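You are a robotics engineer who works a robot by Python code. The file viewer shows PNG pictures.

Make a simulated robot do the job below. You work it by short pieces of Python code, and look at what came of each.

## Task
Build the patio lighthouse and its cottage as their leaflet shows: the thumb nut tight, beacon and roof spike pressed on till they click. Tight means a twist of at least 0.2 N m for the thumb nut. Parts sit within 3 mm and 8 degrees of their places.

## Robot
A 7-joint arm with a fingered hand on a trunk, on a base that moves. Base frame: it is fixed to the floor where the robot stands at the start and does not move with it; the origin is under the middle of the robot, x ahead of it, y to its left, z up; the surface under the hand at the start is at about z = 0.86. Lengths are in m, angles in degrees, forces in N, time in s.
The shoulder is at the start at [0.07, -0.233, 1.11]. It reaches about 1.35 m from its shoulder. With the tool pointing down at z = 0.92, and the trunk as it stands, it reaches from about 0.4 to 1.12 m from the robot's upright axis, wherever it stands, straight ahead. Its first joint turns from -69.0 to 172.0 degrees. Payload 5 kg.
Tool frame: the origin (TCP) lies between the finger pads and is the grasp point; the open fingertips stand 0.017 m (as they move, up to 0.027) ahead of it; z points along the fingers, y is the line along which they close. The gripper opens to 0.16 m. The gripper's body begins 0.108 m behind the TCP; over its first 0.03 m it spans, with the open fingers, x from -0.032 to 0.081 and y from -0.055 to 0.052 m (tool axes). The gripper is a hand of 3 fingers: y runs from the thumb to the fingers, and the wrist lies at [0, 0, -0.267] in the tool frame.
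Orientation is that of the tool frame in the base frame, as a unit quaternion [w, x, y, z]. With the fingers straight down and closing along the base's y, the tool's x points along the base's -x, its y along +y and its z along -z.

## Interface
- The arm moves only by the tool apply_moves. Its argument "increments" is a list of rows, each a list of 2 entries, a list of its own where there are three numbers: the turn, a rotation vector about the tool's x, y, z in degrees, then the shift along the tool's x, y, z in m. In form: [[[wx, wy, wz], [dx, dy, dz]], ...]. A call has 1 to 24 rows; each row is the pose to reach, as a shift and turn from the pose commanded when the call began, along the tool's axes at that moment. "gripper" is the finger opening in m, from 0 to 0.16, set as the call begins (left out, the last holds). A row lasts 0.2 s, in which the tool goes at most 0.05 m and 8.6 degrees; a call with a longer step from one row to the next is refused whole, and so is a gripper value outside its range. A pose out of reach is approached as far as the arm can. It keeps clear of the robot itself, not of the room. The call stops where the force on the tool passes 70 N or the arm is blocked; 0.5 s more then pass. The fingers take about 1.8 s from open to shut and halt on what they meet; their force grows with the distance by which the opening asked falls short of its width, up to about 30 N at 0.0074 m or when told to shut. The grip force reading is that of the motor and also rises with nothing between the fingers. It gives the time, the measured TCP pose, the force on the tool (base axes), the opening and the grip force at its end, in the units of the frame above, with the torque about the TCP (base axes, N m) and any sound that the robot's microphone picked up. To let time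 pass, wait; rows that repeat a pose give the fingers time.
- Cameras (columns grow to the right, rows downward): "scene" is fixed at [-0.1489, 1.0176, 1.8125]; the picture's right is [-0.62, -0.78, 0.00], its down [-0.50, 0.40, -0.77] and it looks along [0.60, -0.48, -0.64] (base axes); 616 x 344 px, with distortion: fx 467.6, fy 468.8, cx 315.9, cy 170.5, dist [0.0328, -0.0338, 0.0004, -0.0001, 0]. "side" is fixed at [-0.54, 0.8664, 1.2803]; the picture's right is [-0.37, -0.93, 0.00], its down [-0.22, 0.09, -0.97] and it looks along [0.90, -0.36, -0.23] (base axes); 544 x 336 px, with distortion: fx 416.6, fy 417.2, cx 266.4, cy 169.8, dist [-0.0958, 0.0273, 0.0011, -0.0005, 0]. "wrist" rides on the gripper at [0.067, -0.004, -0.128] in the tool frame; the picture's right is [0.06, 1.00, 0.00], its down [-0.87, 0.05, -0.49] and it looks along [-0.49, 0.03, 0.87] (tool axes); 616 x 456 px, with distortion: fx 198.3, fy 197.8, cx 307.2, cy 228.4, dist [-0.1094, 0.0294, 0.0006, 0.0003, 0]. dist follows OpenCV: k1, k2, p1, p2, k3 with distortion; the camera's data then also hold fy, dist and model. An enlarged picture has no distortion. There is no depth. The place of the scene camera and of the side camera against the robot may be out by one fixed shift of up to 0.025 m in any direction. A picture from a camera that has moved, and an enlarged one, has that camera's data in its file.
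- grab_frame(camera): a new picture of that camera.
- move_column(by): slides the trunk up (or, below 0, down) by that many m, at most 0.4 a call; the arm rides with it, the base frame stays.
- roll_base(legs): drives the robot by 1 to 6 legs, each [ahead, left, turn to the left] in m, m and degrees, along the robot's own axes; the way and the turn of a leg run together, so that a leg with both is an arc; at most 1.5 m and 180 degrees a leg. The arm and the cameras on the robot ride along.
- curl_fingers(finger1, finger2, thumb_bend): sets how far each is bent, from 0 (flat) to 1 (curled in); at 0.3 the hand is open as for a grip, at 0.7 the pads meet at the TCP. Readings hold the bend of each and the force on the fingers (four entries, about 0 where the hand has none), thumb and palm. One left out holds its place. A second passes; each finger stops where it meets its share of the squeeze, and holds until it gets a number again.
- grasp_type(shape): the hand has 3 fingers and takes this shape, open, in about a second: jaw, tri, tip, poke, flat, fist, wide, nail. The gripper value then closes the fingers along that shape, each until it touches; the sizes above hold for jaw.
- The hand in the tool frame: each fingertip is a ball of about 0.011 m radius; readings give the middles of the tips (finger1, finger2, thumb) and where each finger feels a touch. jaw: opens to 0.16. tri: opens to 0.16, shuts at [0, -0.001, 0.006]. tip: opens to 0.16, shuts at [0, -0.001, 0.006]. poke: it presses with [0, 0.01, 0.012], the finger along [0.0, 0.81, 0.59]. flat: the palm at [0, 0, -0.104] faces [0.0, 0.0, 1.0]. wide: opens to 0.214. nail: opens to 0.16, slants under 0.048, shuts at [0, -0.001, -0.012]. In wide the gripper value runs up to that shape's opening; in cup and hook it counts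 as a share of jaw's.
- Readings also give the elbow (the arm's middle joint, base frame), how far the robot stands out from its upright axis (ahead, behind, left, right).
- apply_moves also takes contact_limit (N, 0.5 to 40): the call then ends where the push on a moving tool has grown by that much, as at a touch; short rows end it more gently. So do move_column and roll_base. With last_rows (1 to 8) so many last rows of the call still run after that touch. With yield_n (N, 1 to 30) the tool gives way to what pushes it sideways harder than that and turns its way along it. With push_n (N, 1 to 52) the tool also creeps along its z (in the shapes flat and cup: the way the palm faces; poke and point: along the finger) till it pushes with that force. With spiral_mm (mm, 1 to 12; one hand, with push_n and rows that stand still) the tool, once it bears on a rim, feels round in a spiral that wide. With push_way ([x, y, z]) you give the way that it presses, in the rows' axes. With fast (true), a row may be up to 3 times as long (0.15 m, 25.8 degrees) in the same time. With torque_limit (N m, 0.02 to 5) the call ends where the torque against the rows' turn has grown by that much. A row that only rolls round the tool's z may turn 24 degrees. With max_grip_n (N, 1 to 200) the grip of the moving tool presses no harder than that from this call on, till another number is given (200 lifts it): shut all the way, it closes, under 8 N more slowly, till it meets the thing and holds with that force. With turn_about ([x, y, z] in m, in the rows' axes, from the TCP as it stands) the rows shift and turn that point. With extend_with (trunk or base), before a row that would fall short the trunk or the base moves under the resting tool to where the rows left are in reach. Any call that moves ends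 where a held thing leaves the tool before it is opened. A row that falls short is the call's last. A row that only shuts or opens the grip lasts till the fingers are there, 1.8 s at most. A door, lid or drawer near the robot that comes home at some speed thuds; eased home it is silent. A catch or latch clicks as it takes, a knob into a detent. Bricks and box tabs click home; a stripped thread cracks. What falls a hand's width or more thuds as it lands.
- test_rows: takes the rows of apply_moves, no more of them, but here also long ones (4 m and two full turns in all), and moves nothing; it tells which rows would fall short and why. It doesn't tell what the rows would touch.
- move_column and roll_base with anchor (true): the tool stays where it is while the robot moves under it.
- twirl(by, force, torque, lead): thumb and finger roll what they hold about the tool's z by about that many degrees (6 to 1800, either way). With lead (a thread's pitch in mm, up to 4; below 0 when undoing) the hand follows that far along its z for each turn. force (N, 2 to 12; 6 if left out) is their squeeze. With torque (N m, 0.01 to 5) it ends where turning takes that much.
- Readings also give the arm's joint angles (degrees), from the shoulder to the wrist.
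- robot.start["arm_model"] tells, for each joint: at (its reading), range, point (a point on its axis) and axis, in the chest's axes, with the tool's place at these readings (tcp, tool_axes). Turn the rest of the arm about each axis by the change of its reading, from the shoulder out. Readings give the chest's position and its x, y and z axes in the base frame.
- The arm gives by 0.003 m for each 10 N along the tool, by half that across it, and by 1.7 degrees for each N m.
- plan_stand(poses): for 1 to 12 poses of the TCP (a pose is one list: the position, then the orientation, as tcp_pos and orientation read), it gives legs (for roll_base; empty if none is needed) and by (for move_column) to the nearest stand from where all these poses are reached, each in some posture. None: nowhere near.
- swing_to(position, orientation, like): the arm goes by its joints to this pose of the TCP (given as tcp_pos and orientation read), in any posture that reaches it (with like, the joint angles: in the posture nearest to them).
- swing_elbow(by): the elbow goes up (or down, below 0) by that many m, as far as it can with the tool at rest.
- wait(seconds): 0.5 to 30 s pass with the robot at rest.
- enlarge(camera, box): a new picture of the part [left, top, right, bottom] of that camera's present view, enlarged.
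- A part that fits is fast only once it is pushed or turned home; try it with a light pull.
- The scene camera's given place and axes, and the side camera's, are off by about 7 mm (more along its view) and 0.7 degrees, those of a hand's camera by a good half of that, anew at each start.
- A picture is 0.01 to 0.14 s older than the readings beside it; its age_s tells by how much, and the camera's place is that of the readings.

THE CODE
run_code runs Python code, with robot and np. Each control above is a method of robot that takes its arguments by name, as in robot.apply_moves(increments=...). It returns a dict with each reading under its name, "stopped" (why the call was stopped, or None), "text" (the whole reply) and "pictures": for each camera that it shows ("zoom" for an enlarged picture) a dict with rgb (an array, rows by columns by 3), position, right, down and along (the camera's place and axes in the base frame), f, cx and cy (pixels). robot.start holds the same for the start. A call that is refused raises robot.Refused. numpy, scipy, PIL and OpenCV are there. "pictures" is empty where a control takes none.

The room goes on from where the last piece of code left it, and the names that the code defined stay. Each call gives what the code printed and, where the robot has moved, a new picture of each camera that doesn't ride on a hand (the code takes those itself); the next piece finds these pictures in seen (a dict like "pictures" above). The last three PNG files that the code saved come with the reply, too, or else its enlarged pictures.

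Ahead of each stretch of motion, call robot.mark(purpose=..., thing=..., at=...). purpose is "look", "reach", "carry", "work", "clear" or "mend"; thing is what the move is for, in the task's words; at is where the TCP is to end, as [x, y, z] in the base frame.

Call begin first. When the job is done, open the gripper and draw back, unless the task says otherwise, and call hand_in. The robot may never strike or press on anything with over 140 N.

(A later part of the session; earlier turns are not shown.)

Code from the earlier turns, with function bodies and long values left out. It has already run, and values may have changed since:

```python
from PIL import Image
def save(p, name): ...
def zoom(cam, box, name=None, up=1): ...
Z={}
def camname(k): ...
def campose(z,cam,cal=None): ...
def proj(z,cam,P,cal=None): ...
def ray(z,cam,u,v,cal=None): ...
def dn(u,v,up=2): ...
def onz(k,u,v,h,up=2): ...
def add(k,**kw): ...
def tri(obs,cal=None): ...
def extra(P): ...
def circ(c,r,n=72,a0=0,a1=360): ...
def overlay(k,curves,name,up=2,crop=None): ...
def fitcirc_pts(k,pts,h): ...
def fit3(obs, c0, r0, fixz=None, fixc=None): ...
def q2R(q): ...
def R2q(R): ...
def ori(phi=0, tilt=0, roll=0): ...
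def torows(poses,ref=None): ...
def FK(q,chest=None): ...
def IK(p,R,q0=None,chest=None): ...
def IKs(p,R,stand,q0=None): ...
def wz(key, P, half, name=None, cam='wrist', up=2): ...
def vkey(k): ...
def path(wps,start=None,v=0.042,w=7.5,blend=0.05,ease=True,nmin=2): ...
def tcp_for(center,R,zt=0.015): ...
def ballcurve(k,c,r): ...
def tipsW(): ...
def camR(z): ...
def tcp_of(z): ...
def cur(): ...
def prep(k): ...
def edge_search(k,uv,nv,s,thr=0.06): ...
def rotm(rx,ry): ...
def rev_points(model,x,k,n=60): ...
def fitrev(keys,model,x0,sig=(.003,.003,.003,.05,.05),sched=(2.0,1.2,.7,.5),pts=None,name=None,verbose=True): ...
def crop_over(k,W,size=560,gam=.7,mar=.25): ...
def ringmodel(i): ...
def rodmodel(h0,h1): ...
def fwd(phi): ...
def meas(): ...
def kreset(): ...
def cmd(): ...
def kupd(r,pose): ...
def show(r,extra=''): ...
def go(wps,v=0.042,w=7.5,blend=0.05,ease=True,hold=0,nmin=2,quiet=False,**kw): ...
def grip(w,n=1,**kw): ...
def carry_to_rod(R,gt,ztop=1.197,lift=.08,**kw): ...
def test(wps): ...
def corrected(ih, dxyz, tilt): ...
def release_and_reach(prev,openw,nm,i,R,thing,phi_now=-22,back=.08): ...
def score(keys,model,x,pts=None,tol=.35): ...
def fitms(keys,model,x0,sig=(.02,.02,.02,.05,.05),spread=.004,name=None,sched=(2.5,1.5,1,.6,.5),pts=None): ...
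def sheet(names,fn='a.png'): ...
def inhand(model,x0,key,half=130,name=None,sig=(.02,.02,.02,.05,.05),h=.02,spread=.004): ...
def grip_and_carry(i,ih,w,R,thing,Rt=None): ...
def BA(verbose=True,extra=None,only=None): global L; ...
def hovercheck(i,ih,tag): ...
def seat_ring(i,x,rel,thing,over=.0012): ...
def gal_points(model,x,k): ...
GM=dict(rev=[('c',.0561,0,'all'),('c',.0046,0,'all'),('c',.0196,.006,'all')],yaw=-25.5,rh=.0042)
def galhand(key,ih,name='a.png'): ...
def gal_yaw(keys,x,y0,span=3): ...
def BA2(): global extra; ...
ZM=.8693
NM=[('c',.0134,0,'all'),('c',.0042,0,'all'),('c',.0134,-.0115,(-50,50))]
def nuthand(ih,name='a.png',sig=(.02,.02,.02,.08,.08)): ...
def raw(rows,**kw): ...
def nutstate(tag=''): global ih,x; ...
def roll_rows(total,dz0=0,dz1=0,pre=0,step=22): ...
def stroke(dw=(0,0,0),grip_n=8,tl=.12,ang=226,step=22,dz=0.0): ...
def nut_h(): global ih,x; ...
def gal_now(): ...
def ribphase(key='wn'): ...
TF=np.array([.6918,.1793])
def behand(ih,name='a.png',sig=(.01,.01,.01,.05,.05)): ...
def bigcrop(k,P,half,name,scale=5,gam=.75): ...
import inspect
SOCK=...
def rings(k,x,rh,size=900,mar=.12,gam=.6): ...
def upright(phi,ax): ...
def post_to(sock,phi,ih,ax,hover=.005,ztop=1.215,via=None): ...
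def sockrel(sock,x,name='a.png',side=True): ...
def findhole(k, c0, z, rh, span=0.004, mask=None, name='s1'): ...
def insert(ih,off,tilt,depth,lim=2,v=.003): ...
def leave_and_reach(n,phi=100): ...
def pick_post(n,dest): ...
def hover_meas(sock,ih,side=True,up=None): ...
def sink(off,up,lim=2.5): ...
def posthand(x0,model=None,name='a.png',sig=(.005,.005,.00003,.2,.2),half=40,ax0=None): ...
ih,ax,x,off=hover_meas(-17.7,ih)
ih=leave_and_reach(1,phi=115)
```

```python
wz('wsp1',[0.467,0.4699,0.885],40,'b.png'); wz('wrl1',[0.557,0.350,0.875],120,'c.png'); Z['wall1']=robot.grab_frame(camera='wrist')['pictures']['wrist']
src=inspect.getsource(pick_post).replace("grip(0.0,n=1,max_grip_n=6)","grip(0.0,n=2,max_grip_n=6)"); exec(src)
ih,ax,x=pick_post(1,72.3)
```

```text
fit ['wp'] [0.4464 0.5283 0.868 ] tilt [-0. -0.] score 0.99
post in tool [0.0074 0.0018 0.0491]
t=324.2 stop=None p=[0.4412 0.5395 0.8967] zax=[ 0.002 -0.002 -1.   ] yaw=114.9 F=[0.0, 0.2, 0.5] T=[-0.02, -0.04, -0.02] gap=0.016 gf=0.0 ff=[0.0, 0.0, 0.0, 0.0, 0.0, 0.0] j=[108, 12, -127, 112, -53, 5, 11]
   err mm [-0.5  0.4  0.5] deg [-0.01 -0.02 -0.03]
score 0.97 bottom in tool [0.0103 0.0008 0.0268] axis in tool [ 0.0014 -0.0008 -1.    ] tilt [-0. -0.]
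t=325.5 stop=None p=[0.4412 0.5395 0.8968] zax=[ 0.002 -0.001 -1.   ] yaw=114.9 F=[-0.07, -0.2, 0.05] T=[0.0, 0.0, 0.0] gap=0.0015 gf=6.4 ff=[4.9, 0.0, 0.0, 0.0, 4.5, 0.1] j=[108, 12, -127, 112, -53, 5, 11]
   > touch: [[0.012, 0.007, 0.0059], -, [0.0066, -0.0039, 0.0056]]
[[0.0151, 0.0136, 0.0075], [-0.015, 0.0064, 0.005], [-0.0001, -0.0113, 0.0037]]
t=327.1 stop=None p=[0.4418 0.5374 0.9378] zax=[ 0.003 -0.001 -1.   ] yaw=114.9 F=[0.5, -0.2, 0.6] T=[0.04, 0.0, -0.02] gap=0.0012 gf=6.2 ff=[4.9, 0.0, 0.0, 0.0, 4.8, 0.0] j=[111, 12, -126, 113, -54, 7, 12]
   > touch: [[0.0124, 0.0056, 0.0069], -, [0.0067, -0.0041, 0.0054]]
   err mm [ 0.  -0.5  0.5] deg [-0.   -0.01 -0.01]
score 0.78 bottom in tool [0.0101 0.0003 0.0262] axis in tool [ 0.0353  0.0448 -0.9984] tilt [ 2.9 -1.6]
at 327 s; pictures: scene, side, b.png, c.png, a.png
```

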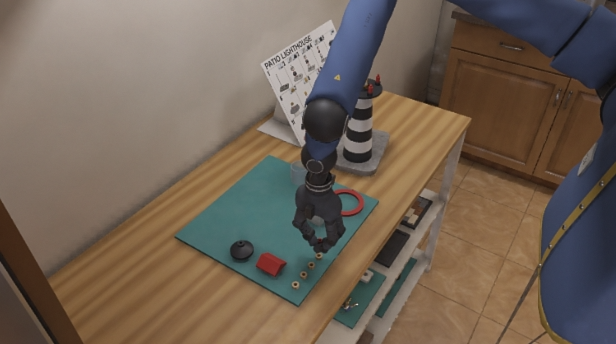

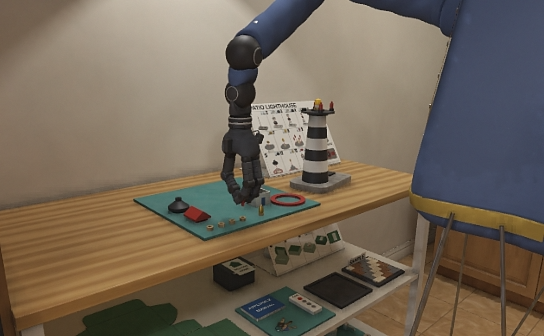

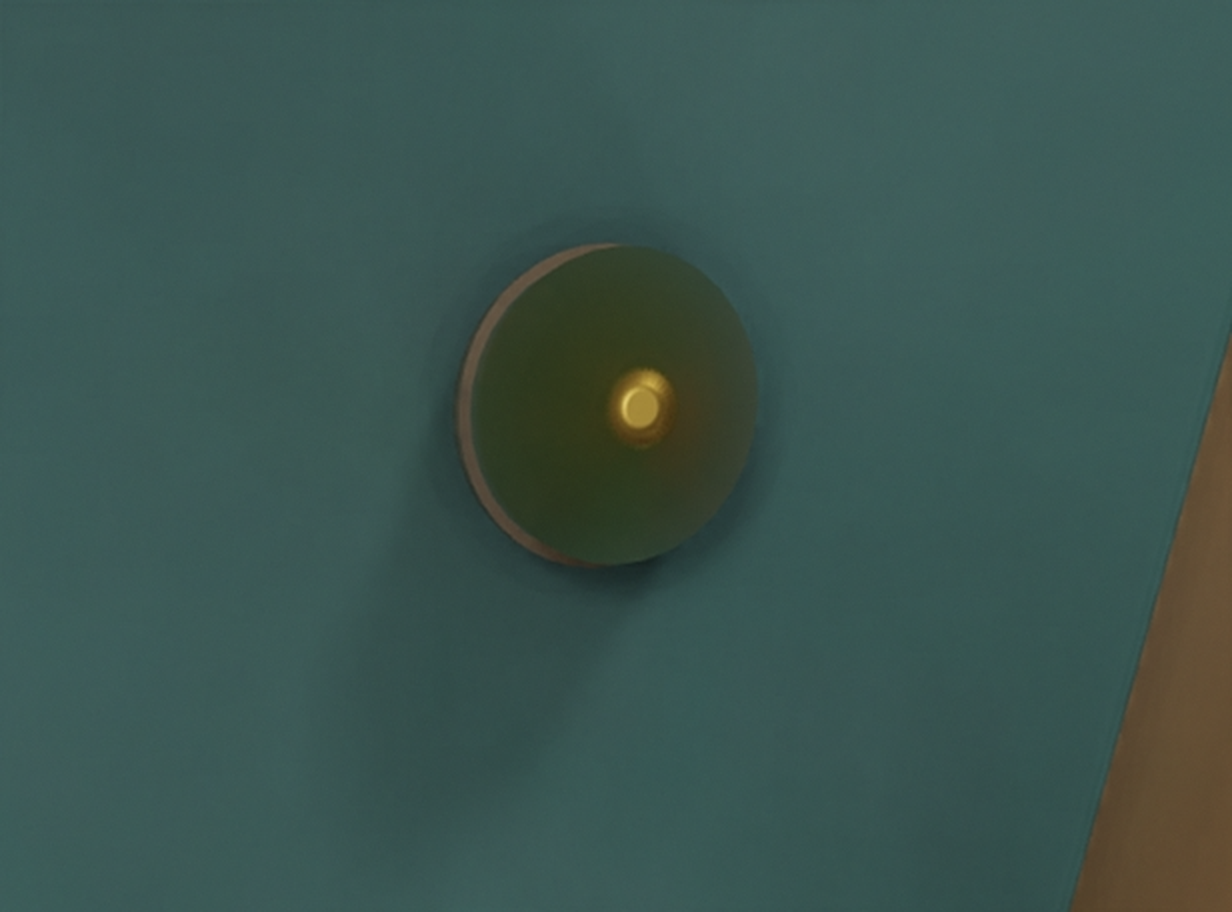

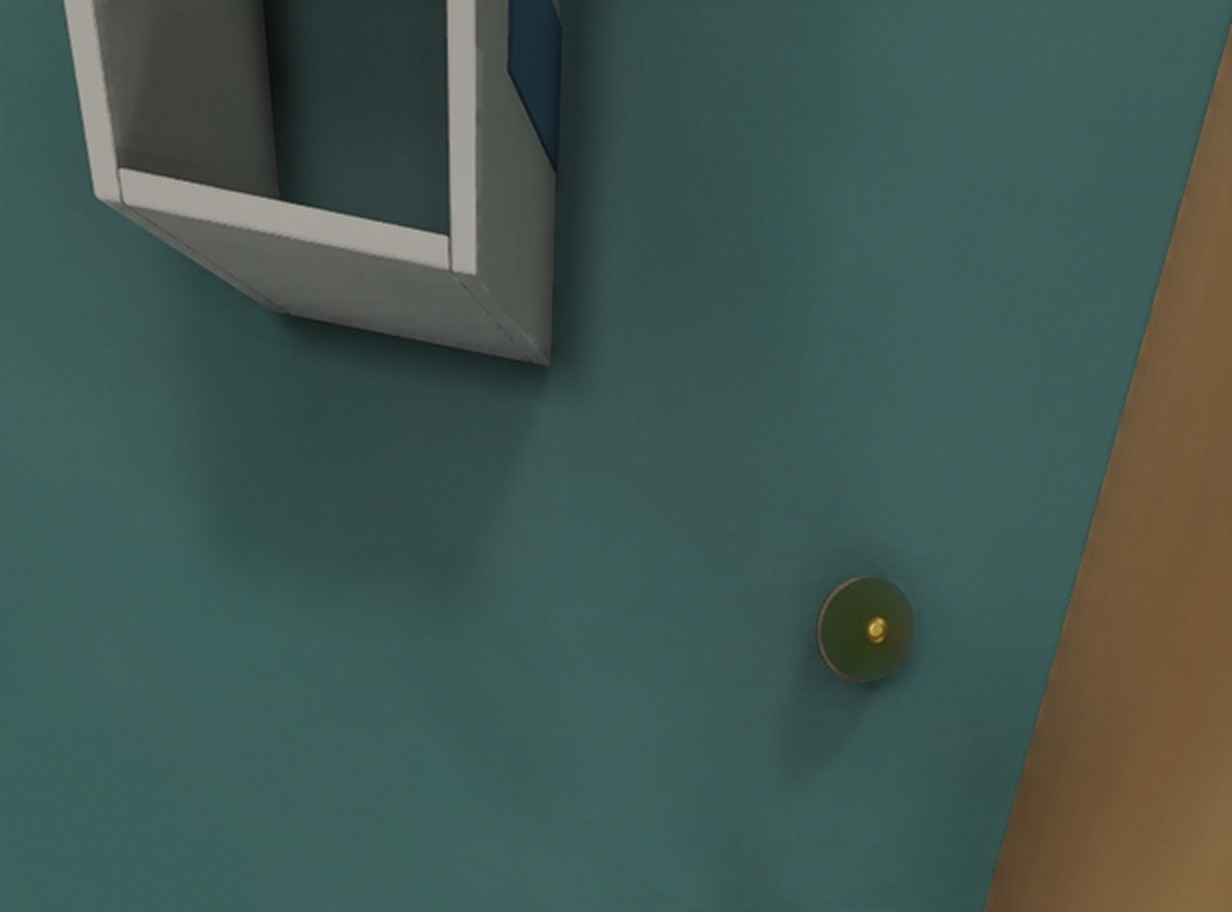

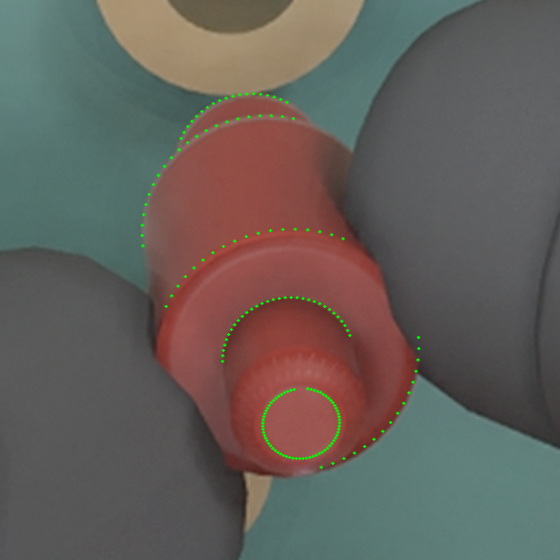

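```python
ih[2]=.027; ih[0]-=.0003
SOCK[72.3][:2]+=[-.001,0]
r=post_to(72.3,95,ih,ax,hover=.004,ztop=1.21)
ih,ax,x,off=hover_meas(72.3,ih)
```

```text
t=331.3 stop=None p=[0.7068 0.2341 1.1674] zax=[-0.044 -0.039 -0.998] yaw=95.0 F=[-0.3, -0.4, 0.8] T=[0.0, 0.03, -0.03] gap=0.0012 gf=5.8 ff=[4.6, 0.0, 0.0, 0.0, 4.6, 0.0] j=[136, 43, -138, 107, -71, 28, -11]
   > touch: [[0.012, 0.0059, 0.0059], -, [0.0059, -0.0049, 0.0054]]
   err mm [0.2 0.6 0.2] deg [0.01 0.04 0.02]
score 0.76 bottom in tool [0.01   0.0002 0.027 ] axis in tool [ 0.0183  0.0422 -0.9989] tilt [-1.   0.1]
post - socket mm [0.7 1.6 4.7] left 1.8 tilt [-1.   0.1] socket (cmd frame) [0.7056 0.2213 1.136 ]
at 331 s; pictures: scene, side, b.png, c.png, a.png
```

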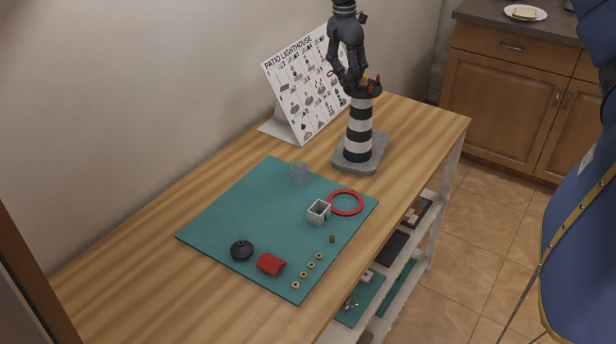

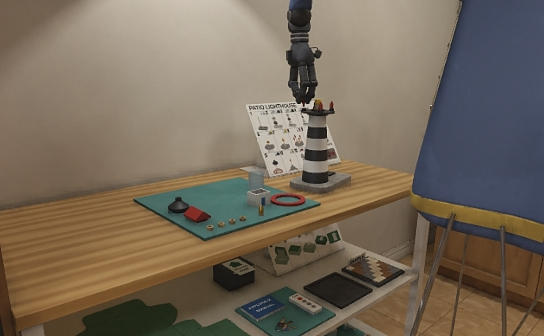

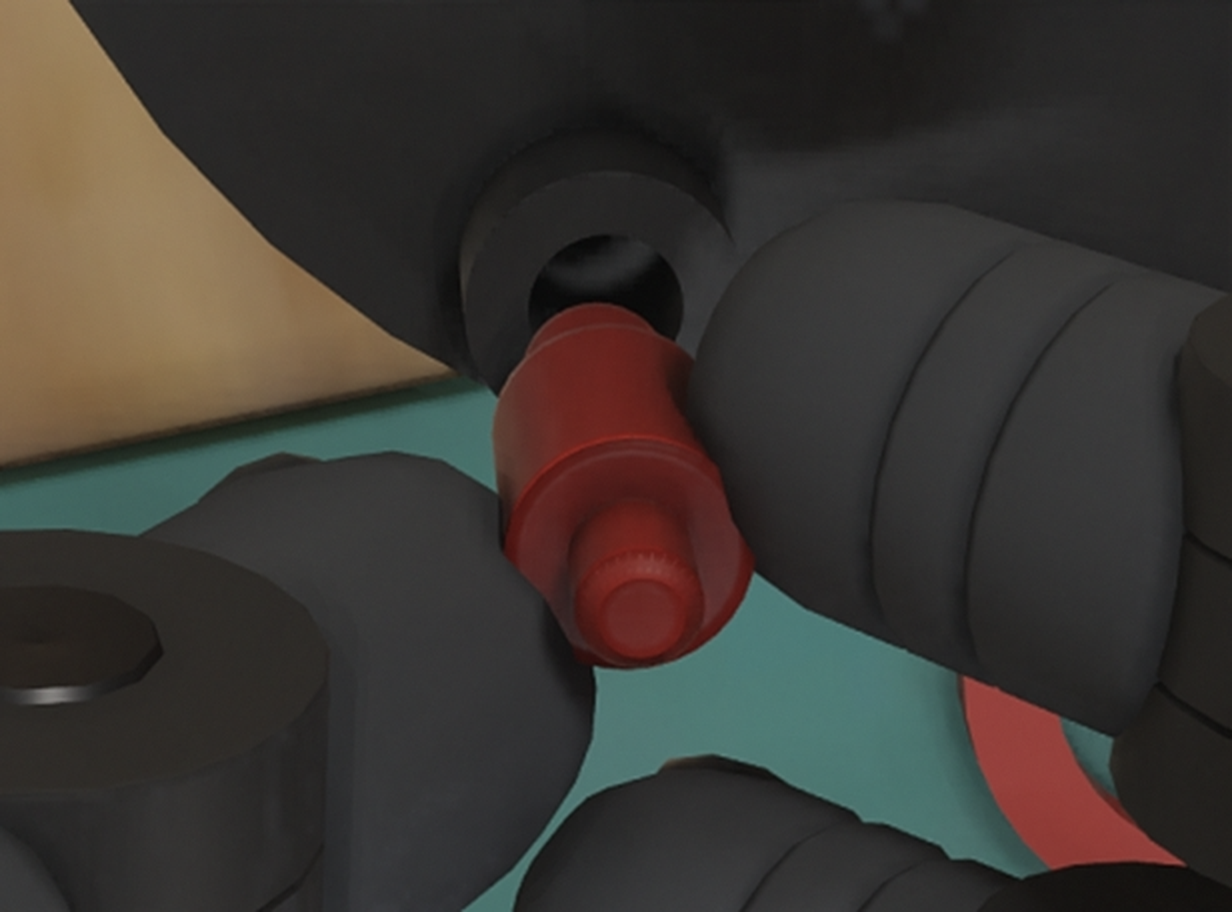

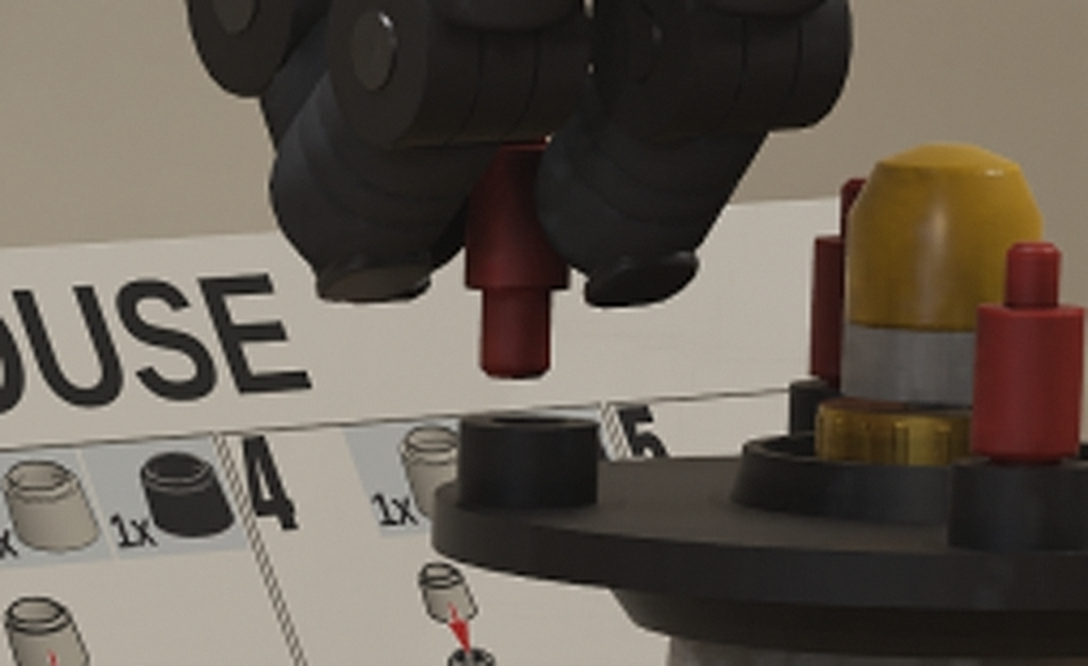

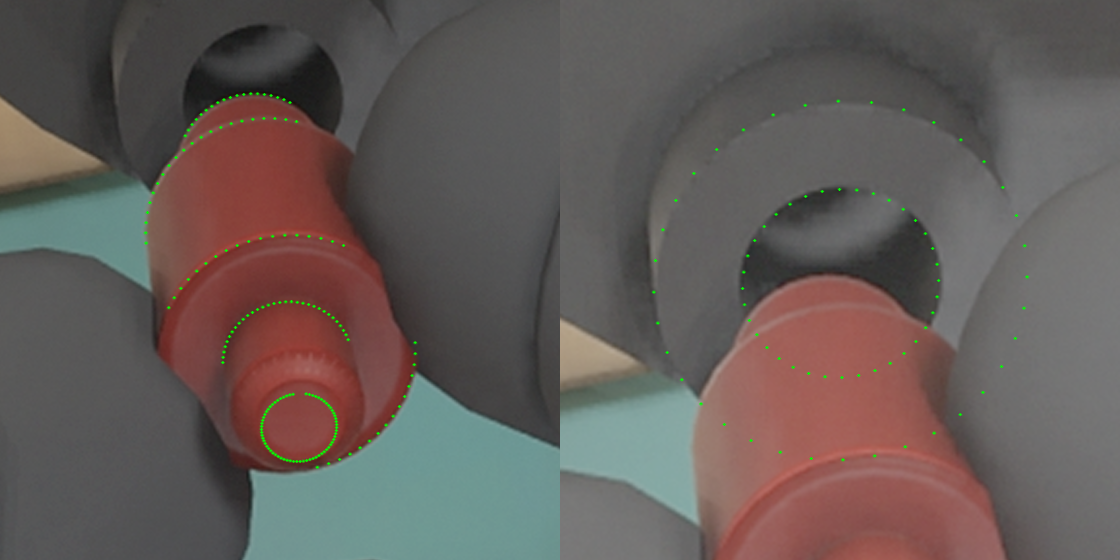

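```python
r=sink([.0007,.0015],.005)
wz('wp',cur()[0]+cur()[1]@ih+[0,0,.014],40,'a.png')
wz('dp',np.r_[SOCK[72.3][:2],1.14],14,'b.png','side');
wz('dr',[0.557,0.350,0.873],24,'c.png','side');
```

```text
t=333.8 stop=stopped in row 8: the force on the tool changed by as much as was asked; the commanded pose now lies on the row's line, as far along as the tool got p=[0.7056 0.232  1.1534] zax=[-0.044 -0.038 -0.998] yaw=95.0 F=[-0.7, 0.5, 0.6] T=[-0.01, 0.01, -0.01] gap=0.0015 gf=3.3 ff=[3.7, 0.1, 0.1, 0.1, 3.8, 0.1] j=[135, 44, -137, 108, -71, 27, -10]
   > touch: [[0.0128, 0.0049, 0.0068], -, [0.0054, -0.0044, 0.0054]]
   > stopped in row 8: the force on the tool changed by as much as was asked; the commanded pose now lies on the row's line, as far along as the tool got
   err mm [-0.4 -0.3  0.9] deg [0.08 0.09 0.05]
went down 13.946726838596213 of 14.5
at 334 s; pictures: scene, side, a.png, b.png, c.png
```

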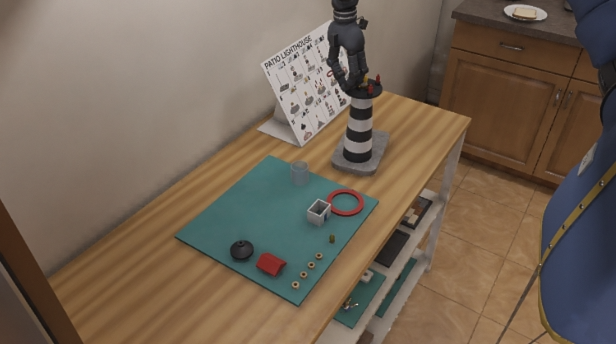

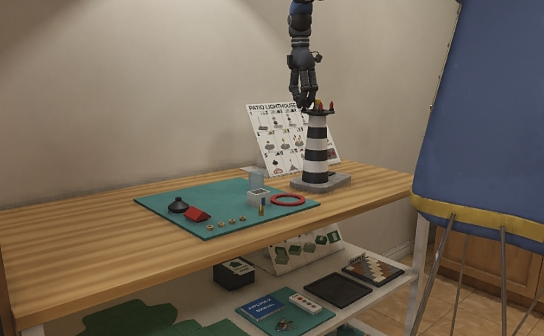

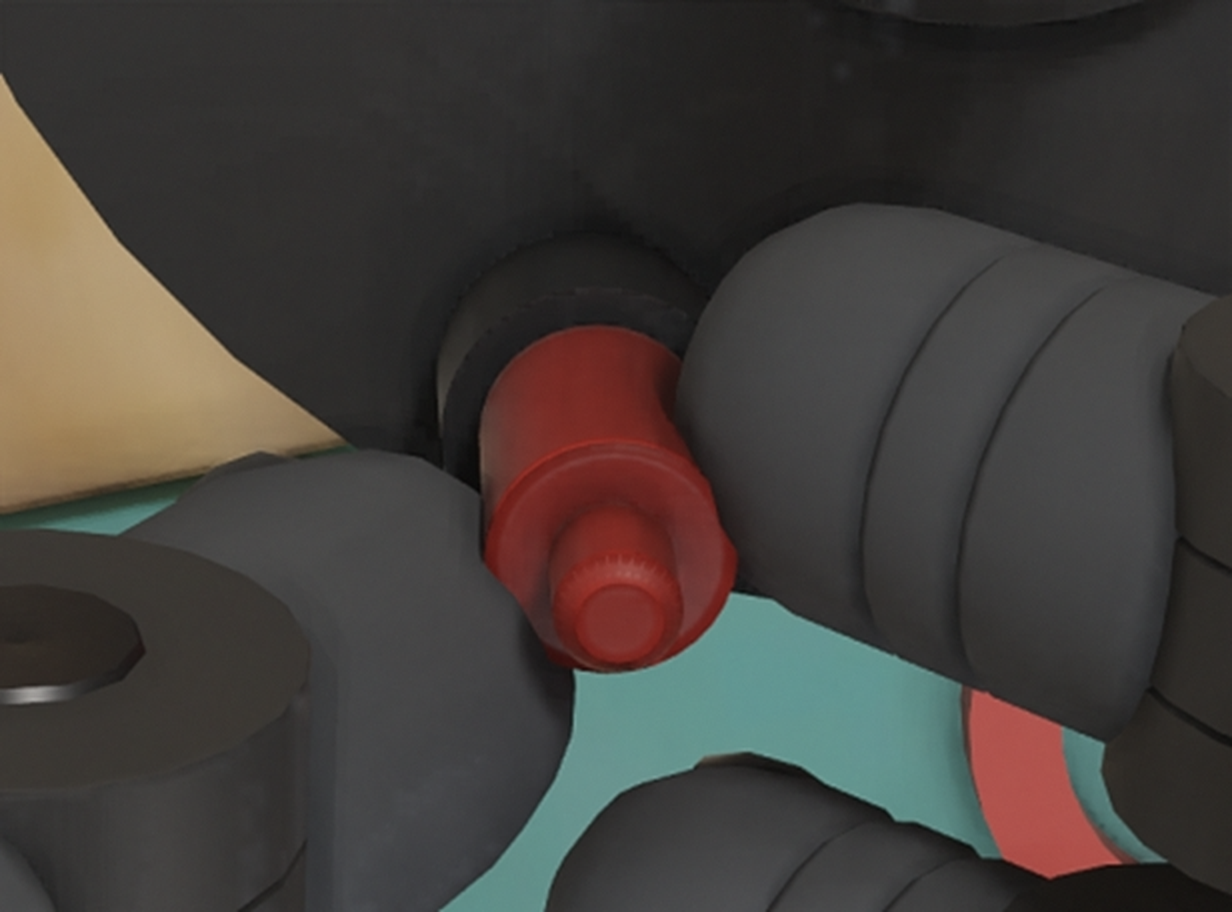

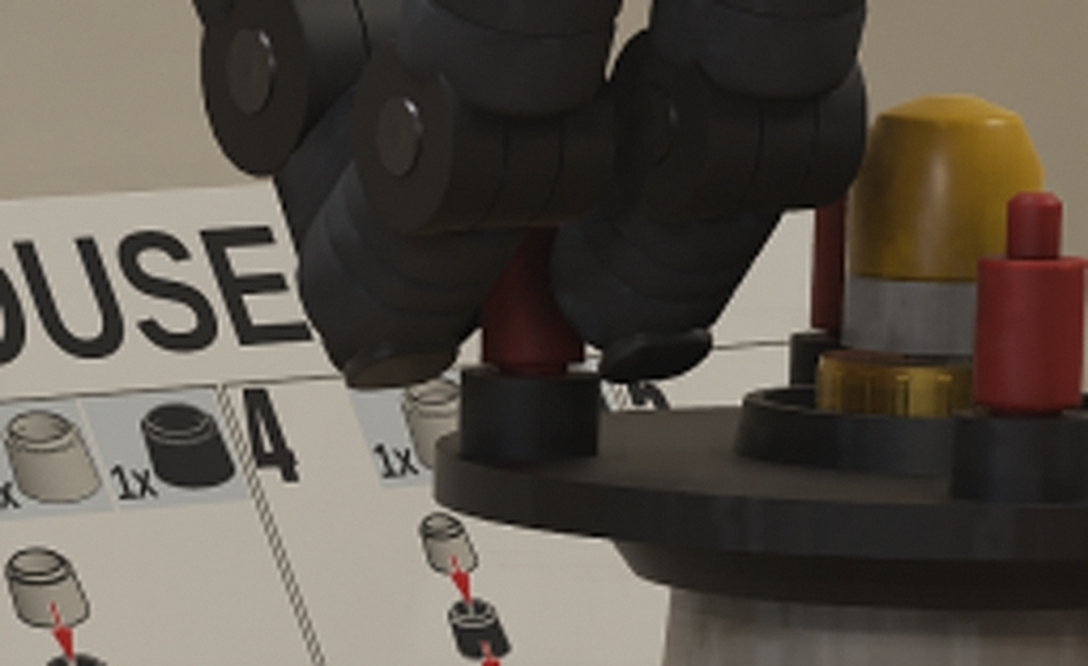

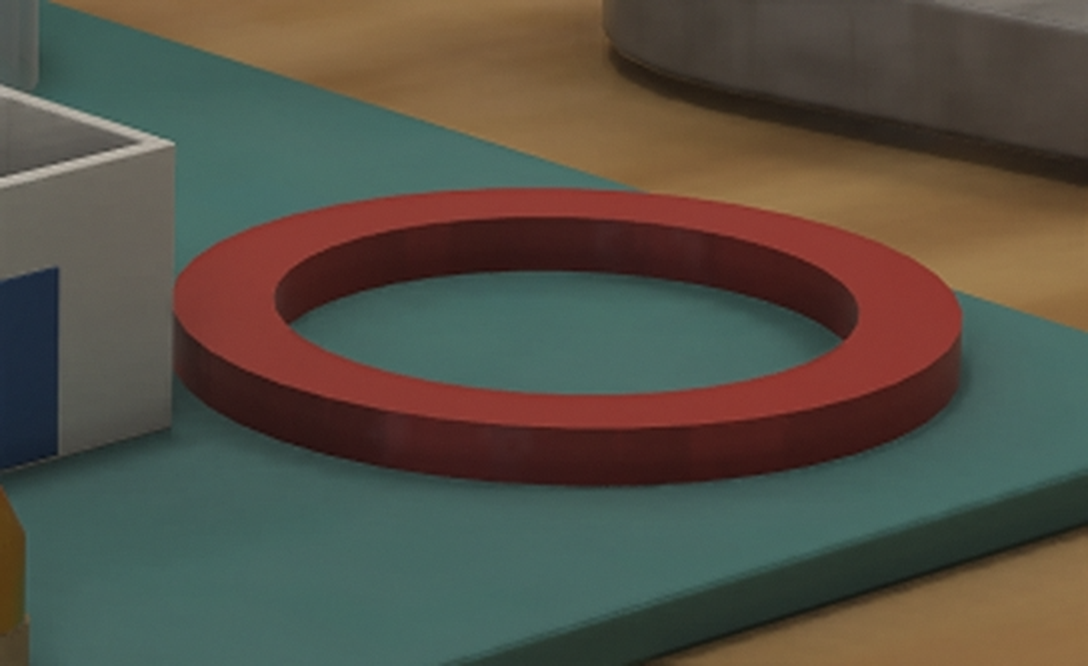

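```python
print([k for k in Z.keys()])
print(GM); print(NM)
ks=[k for k in Z if k[0]=='d' and 'tcp' in Z[k]]
for k in ks: print(k,Z[k]['tcp'][0].round(3),int(Z[k]['f']))
```

```text
['s1', 's2', 's3', 'w1', 'w2', 'w3', 's4', 's5', 'd1', 'd2', 'd3', 'w4', 'd4', 'd5', 'w5', 'w6', 'w7', 'w8', 'w9', 'w10', 'd6', 'w11', 'w12', 'w13', 'd7', 's6', 'w14', 's7', 'w15', 'w16', 'd8', 'w17', 'w18', 'd9', 'w19', 'd10', 'w20', 'w21', 'd21', 'dchk', 'wchk', 'wp', 'wg', 'wh', 'dh', 'sh', 'wr', 'dg', 'wga', 'wgb', 'dga', 'wgc', 'dgb', 'sgb', 'wm1', 'sm1', 'dm1', 'wt1', 'wn', 'dn', 'sn', 's4b', 'd1b', 'd6b', 'd3b', 'wb', 'sp', 'dp', 'dq', 'wq', 'dt', 'st', 'wsp1', 'wrl1', 'wall1', 'dr']
{'rev': [('c', 0.0561, 0, 'all'), ('c', 0.0046, 0, 'all'), ('c', 0.0196, 0.006, 'all')], 'yaw': -17.7, 'rh': 0.0042}
[('c', 0.0134, 0, 'all'), ('c', 0.0042, 0, 'all'), ('c', 0.0134, -0.0115, (-50, 50))]
d6 [0.693 0.706 0.97 ] 2219
d7 [0.699 0.701 0.9  ] 2466
d8 [0.687 0.178 0.934] 2799
d9 [0.685 0.177 0.917] 2799
d10 [0.514 0.543 0.898] 2232
d21 [0.686 0.174 0.968] 2794
dchk [0.687 0.175 1.106] 2466
dh [0.685 0.172 1.122] 2462
dg [0.687 0.175 1.106] 2485
dga [0.654 0.45  0.906] 2153
dgb [0.672 0.248 1.182] 2458
dm1 [0.67  0.429 1.043] 2485
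dn [0.691 0.174 1.161] 5041
dp [0.706 0.231 1.153] 6147
dq [0.411 0.639 0.941] 6147
dt [0.434 0.571 0.919] 5530
dr [0.706 0.231 1.153] 4659
at 334 s; pictures: none, as the robot has not moved
```

```python
for k,n in [('dgb','a.png'),('dga','b.png'),('dm1','c.png')]:
    im=Image.fromarray(Z[k]['rgb']); im.resize((im.width*2,im.height*2),Image.LANCZOS).point(lambda v:int(255*(v/255)**.7)).save(n)
```

```text
at 334 s; pictures: a.png, b.png, c.png
```

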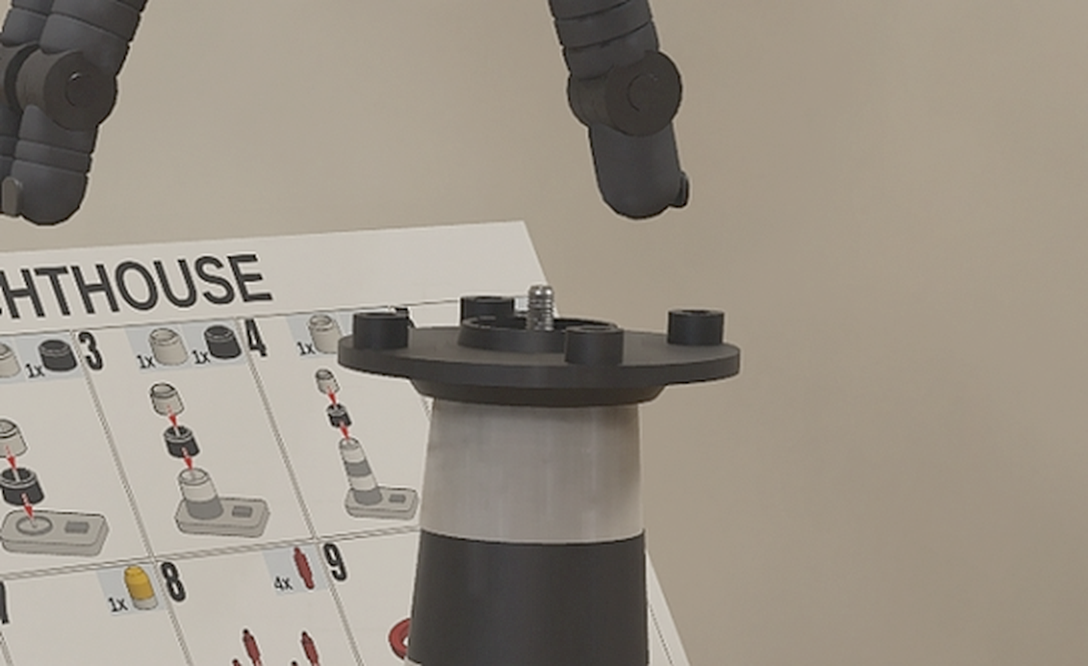

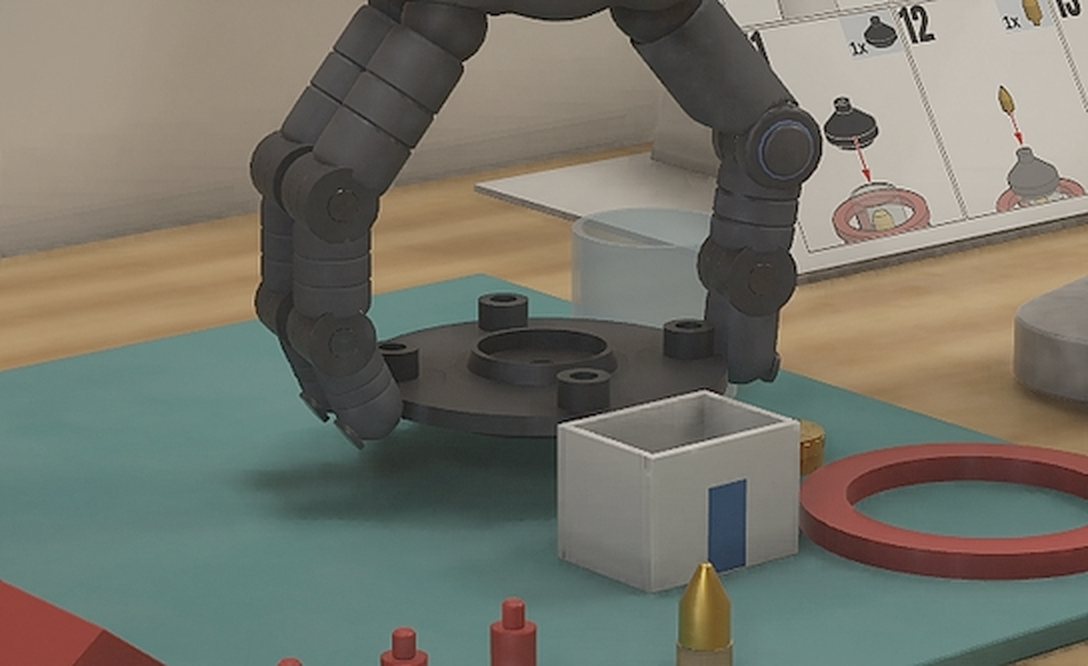

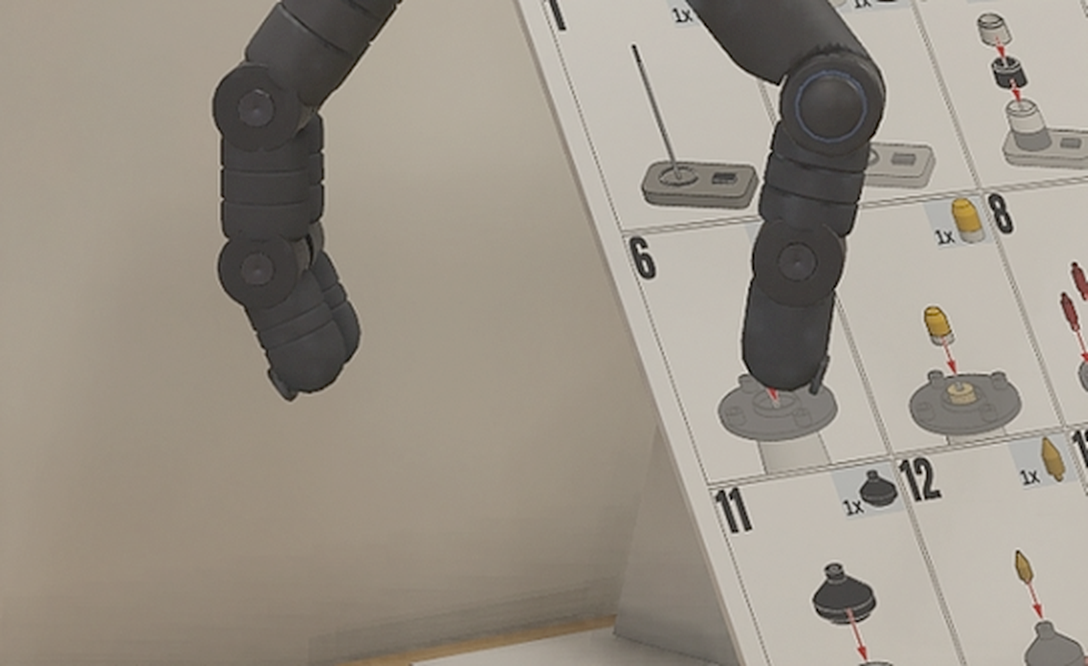

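```python
RLM=[('c',.0535,.0083,'all'),('c',.0396,.0083,'all'),('c',.0535,0,'near'),('c',.0396,0,'far')]
wz('sr',[0.557,0.350,0.873],30,None,'scene')
xr=fitms(['dr','sr'],RLM,np.array([0.557,0.350,ZM]),sig=(.005,.005,.002,.0001,.0001),spread=.002,sched=(2,1,.5,.3),name='a.png')
p,R=cmd(); robot.mark(purpose='clear',thing='post',at=[float(a) for a in p+[0,0,.05]])
grip(0.017)
Rr=ori(135); t=np.r_[xr[:2]+[.001,-.001],ZM+.0173]-Rr@[0,.0015,0]
robot.mark(purpose='reach',thing='rail',at=[float(a) for a in t])
p,R=cmd()
r=go([(p+[0,0,.05],R),(np.r_[t[:2],1.15],ori(120)),(t+[0,0,.035],Rr)],blend=.05,gripper=0.114)
wz('wr',np.r_[xr[:2],.875],130,'b.png'); wz('dt',np.r_[TF,1.14],20,'c.png','side');
```

```text
fit ['dr', 'sr'] [0.5551 0.3474 0.8692] tilt [-0. -0.] score 0.71
t=335.1 stop=None p=[0.7056 0.2318 1.1534] zax=[-0.044 -0.038 -0.998] yaw=95.0 F=[0.28, -0.01, 0.24] T=[0.01, 0.02, -0.01] gap=0.0165 gf=0.1 ff=[0.0, 0.0, 0.0, 0.0, 0.1, 0.1] j=[135, 44, -137, 108, -71, 27, -10]
t=339.1 stop=None p=[0.5584 0.3464 0.9202] zax=[ 0.004  0.    -1.   ] yaw=135.0 F=[0.1, 0.1, 0.6] T=[0.0, 0.0, 0.04] gap=0.113 gf=0.1 ff=[0.0, 0.1, 0.0, 0.0, 0.1, 0.0] j=[108, 38, -126, 119, -62, 0, -27]
   err mm [ 0.7 -0.6 -0.9] deg [ 0.   -0.09  0.02]
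at 339 s; pictures: scene, side, a.png, b.png, c.png
```

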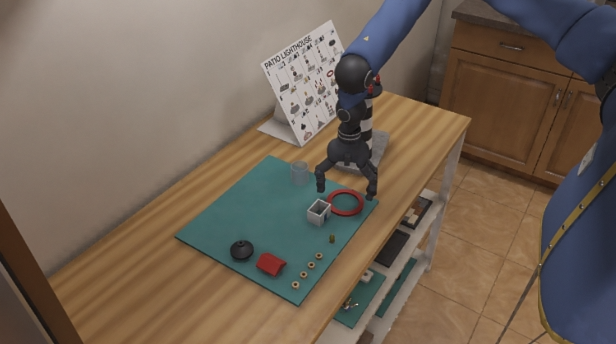

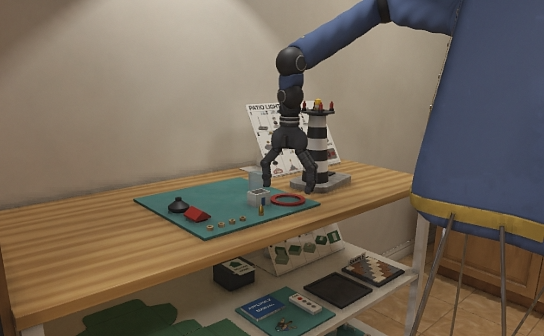

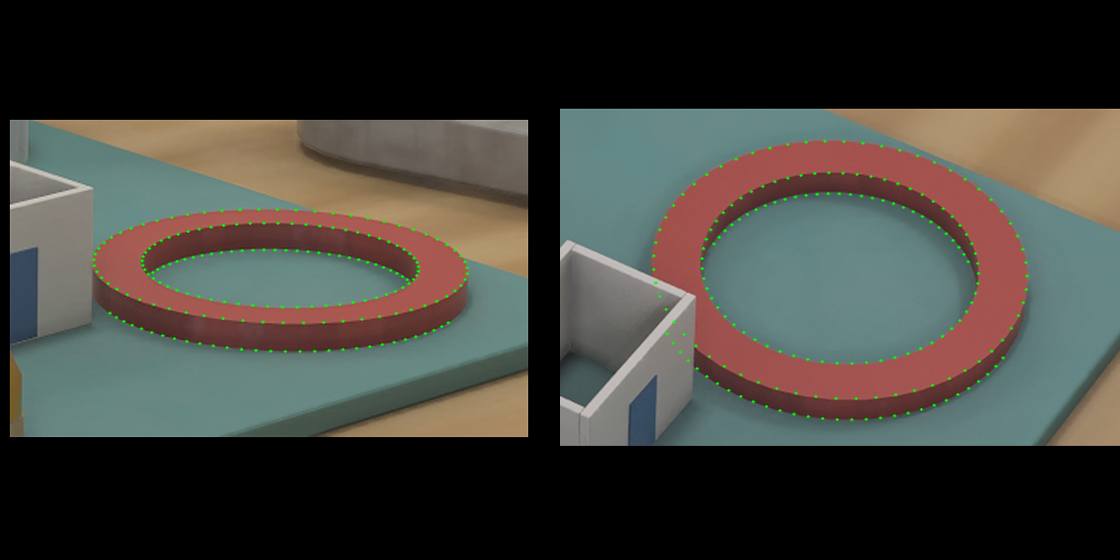

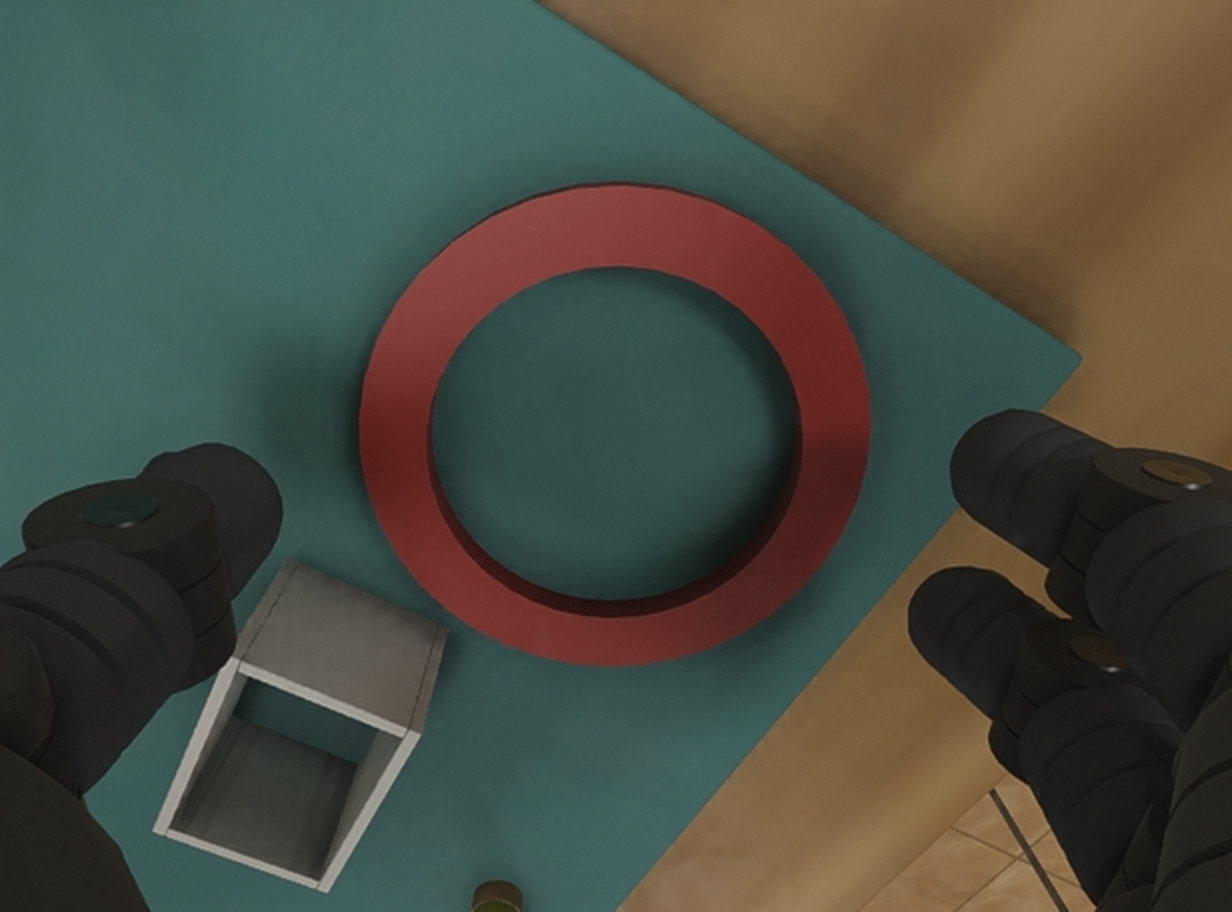

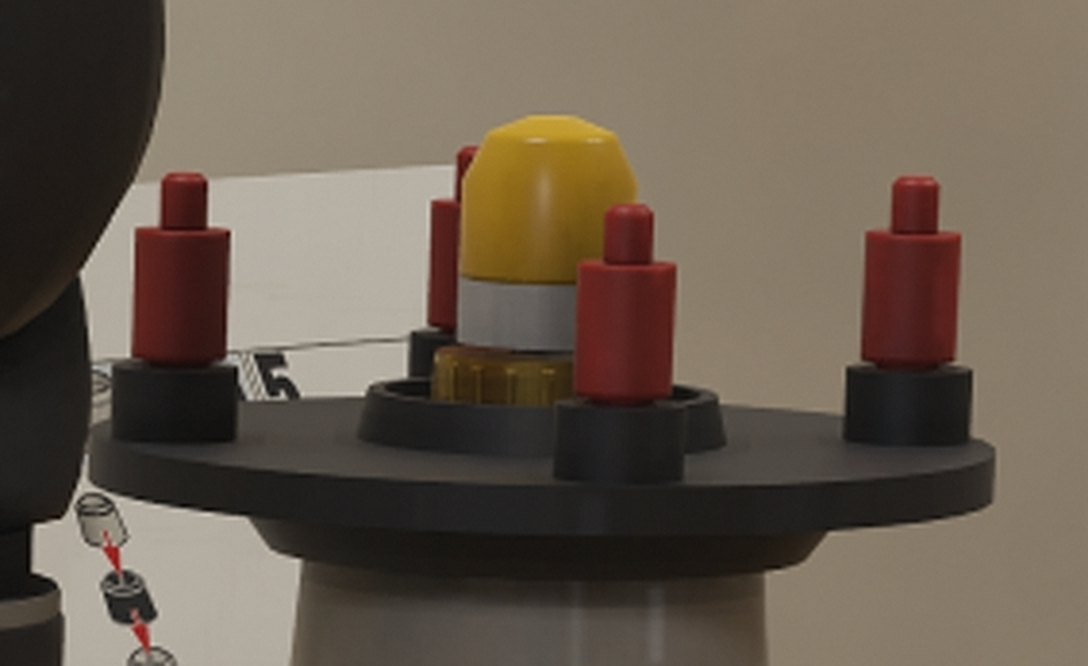

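```python
RLw=[('c',.0535,.0083,(40,320)),('c',.0396,.0083,'all'),('c',.0396,0,(110,250))]
def railhand(ih,name='a.png',sig=(.005,.005,.002,.05,.05)):
    p,R=cur(); wz('wr',p+R@ih+[0,0,.008],115,None); x=fitms(['wr'],RLw,p+R@ih,sig=sig,spread=.002,sched=(2,1,.5,.3),name=name); ih=R.T@(x[:3]-p); ax=R.T@rotm(*x[3:])[:,2]
    print('rail bottom in tool',ih,'axis in tool',ax); return ih,ax,x
ih,ax,x=railhand(np.array([0,.0015,.051]))
pc,Rc=cmd(); R2=ori(135,0,.6)
pg=pc+Rc@ih-R2@[.001,.0015,.0173]
r=go([(np.r_[pg[:2],pg[2]+.012],R2),(pg+[0,0,.004],R2)],v=.012,blend=.005,gripper=.109)
r=go([(pg+[0,0,-.004],R2)],v=.002,contact_limit=3,ease=False)
ih,ax,x=railhand(np.array([0,.0015,.0173]))
wz('dr',np.r_[xr[:2],.885],30,'b.png','side'); print(r['fingertips'])
```

```text
fit ['wr'] [0.5574 0.3454 0.8699] tilt [0.3 0. ] score 1.0
rail bottom in tool [-0.0011  0.0016  0.0506] axis in tool [ 0.0067  0.0012 -1.    ]
t=340.5 stop=None p=[0.5567 0.3483 0.8918] zax=[-0.004 -0.006 -1.   ] yaw=135.0 F=[-0.7, -0.6, -0.3] T=[0.0, 0.01, -0.01] gap=0.1083 gf=0.1 ff=[0.1, 0.1, 0.1, 0.0, 0.0, 0.1] j=[104, 37, -124, 118, -63, -1, -28]
   err mm [ 0.1 -0.   0.2] deg [ 0.03 -0.07  0.  ]
t=342.0 stop=stopped in row 5: the force on the tool changed by as much as was asked; the commanded pose now lies on the row's line, as far along as the tool got p=[0.5569 0.3476 0.8873] zax=[-0.003 -0.007 -1.   ] yaw=135.1 F=[-0.8, -0.2, -0.5] T=[0.03, -0.01, 0.0] gap=0.1084 gf=0.1 ff=[0.0, 0.1, 0.0, 0.1, 0.1, 0.0] j=[104, 37, -124, 117, -62, -2, -28]
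   > stopped in row 5: the force on the tool changed by as much as was asked; the commanded pose now lies on the row's line, as far along as the tool got
   err mm [ 0.3 -0.8  3.9] deg [ 0.04 -0.26  0.14]
fit ['wr'] [0.5563 0.3446 0.8703] tilt [0.2 0. ] score 1.0
rail bottom in tool [0.0009 0.0017 0.018 ] axis in tool [ 0.0058  0.0095 -0.9999]
[[0.0146, 0.0651, 0.0073], [-0.0152, 0.0652, 0.0072], [-0.0007, -0.0655, 0.0056]]
at 342 s; pictures: scene, side, a.png, b.png
```

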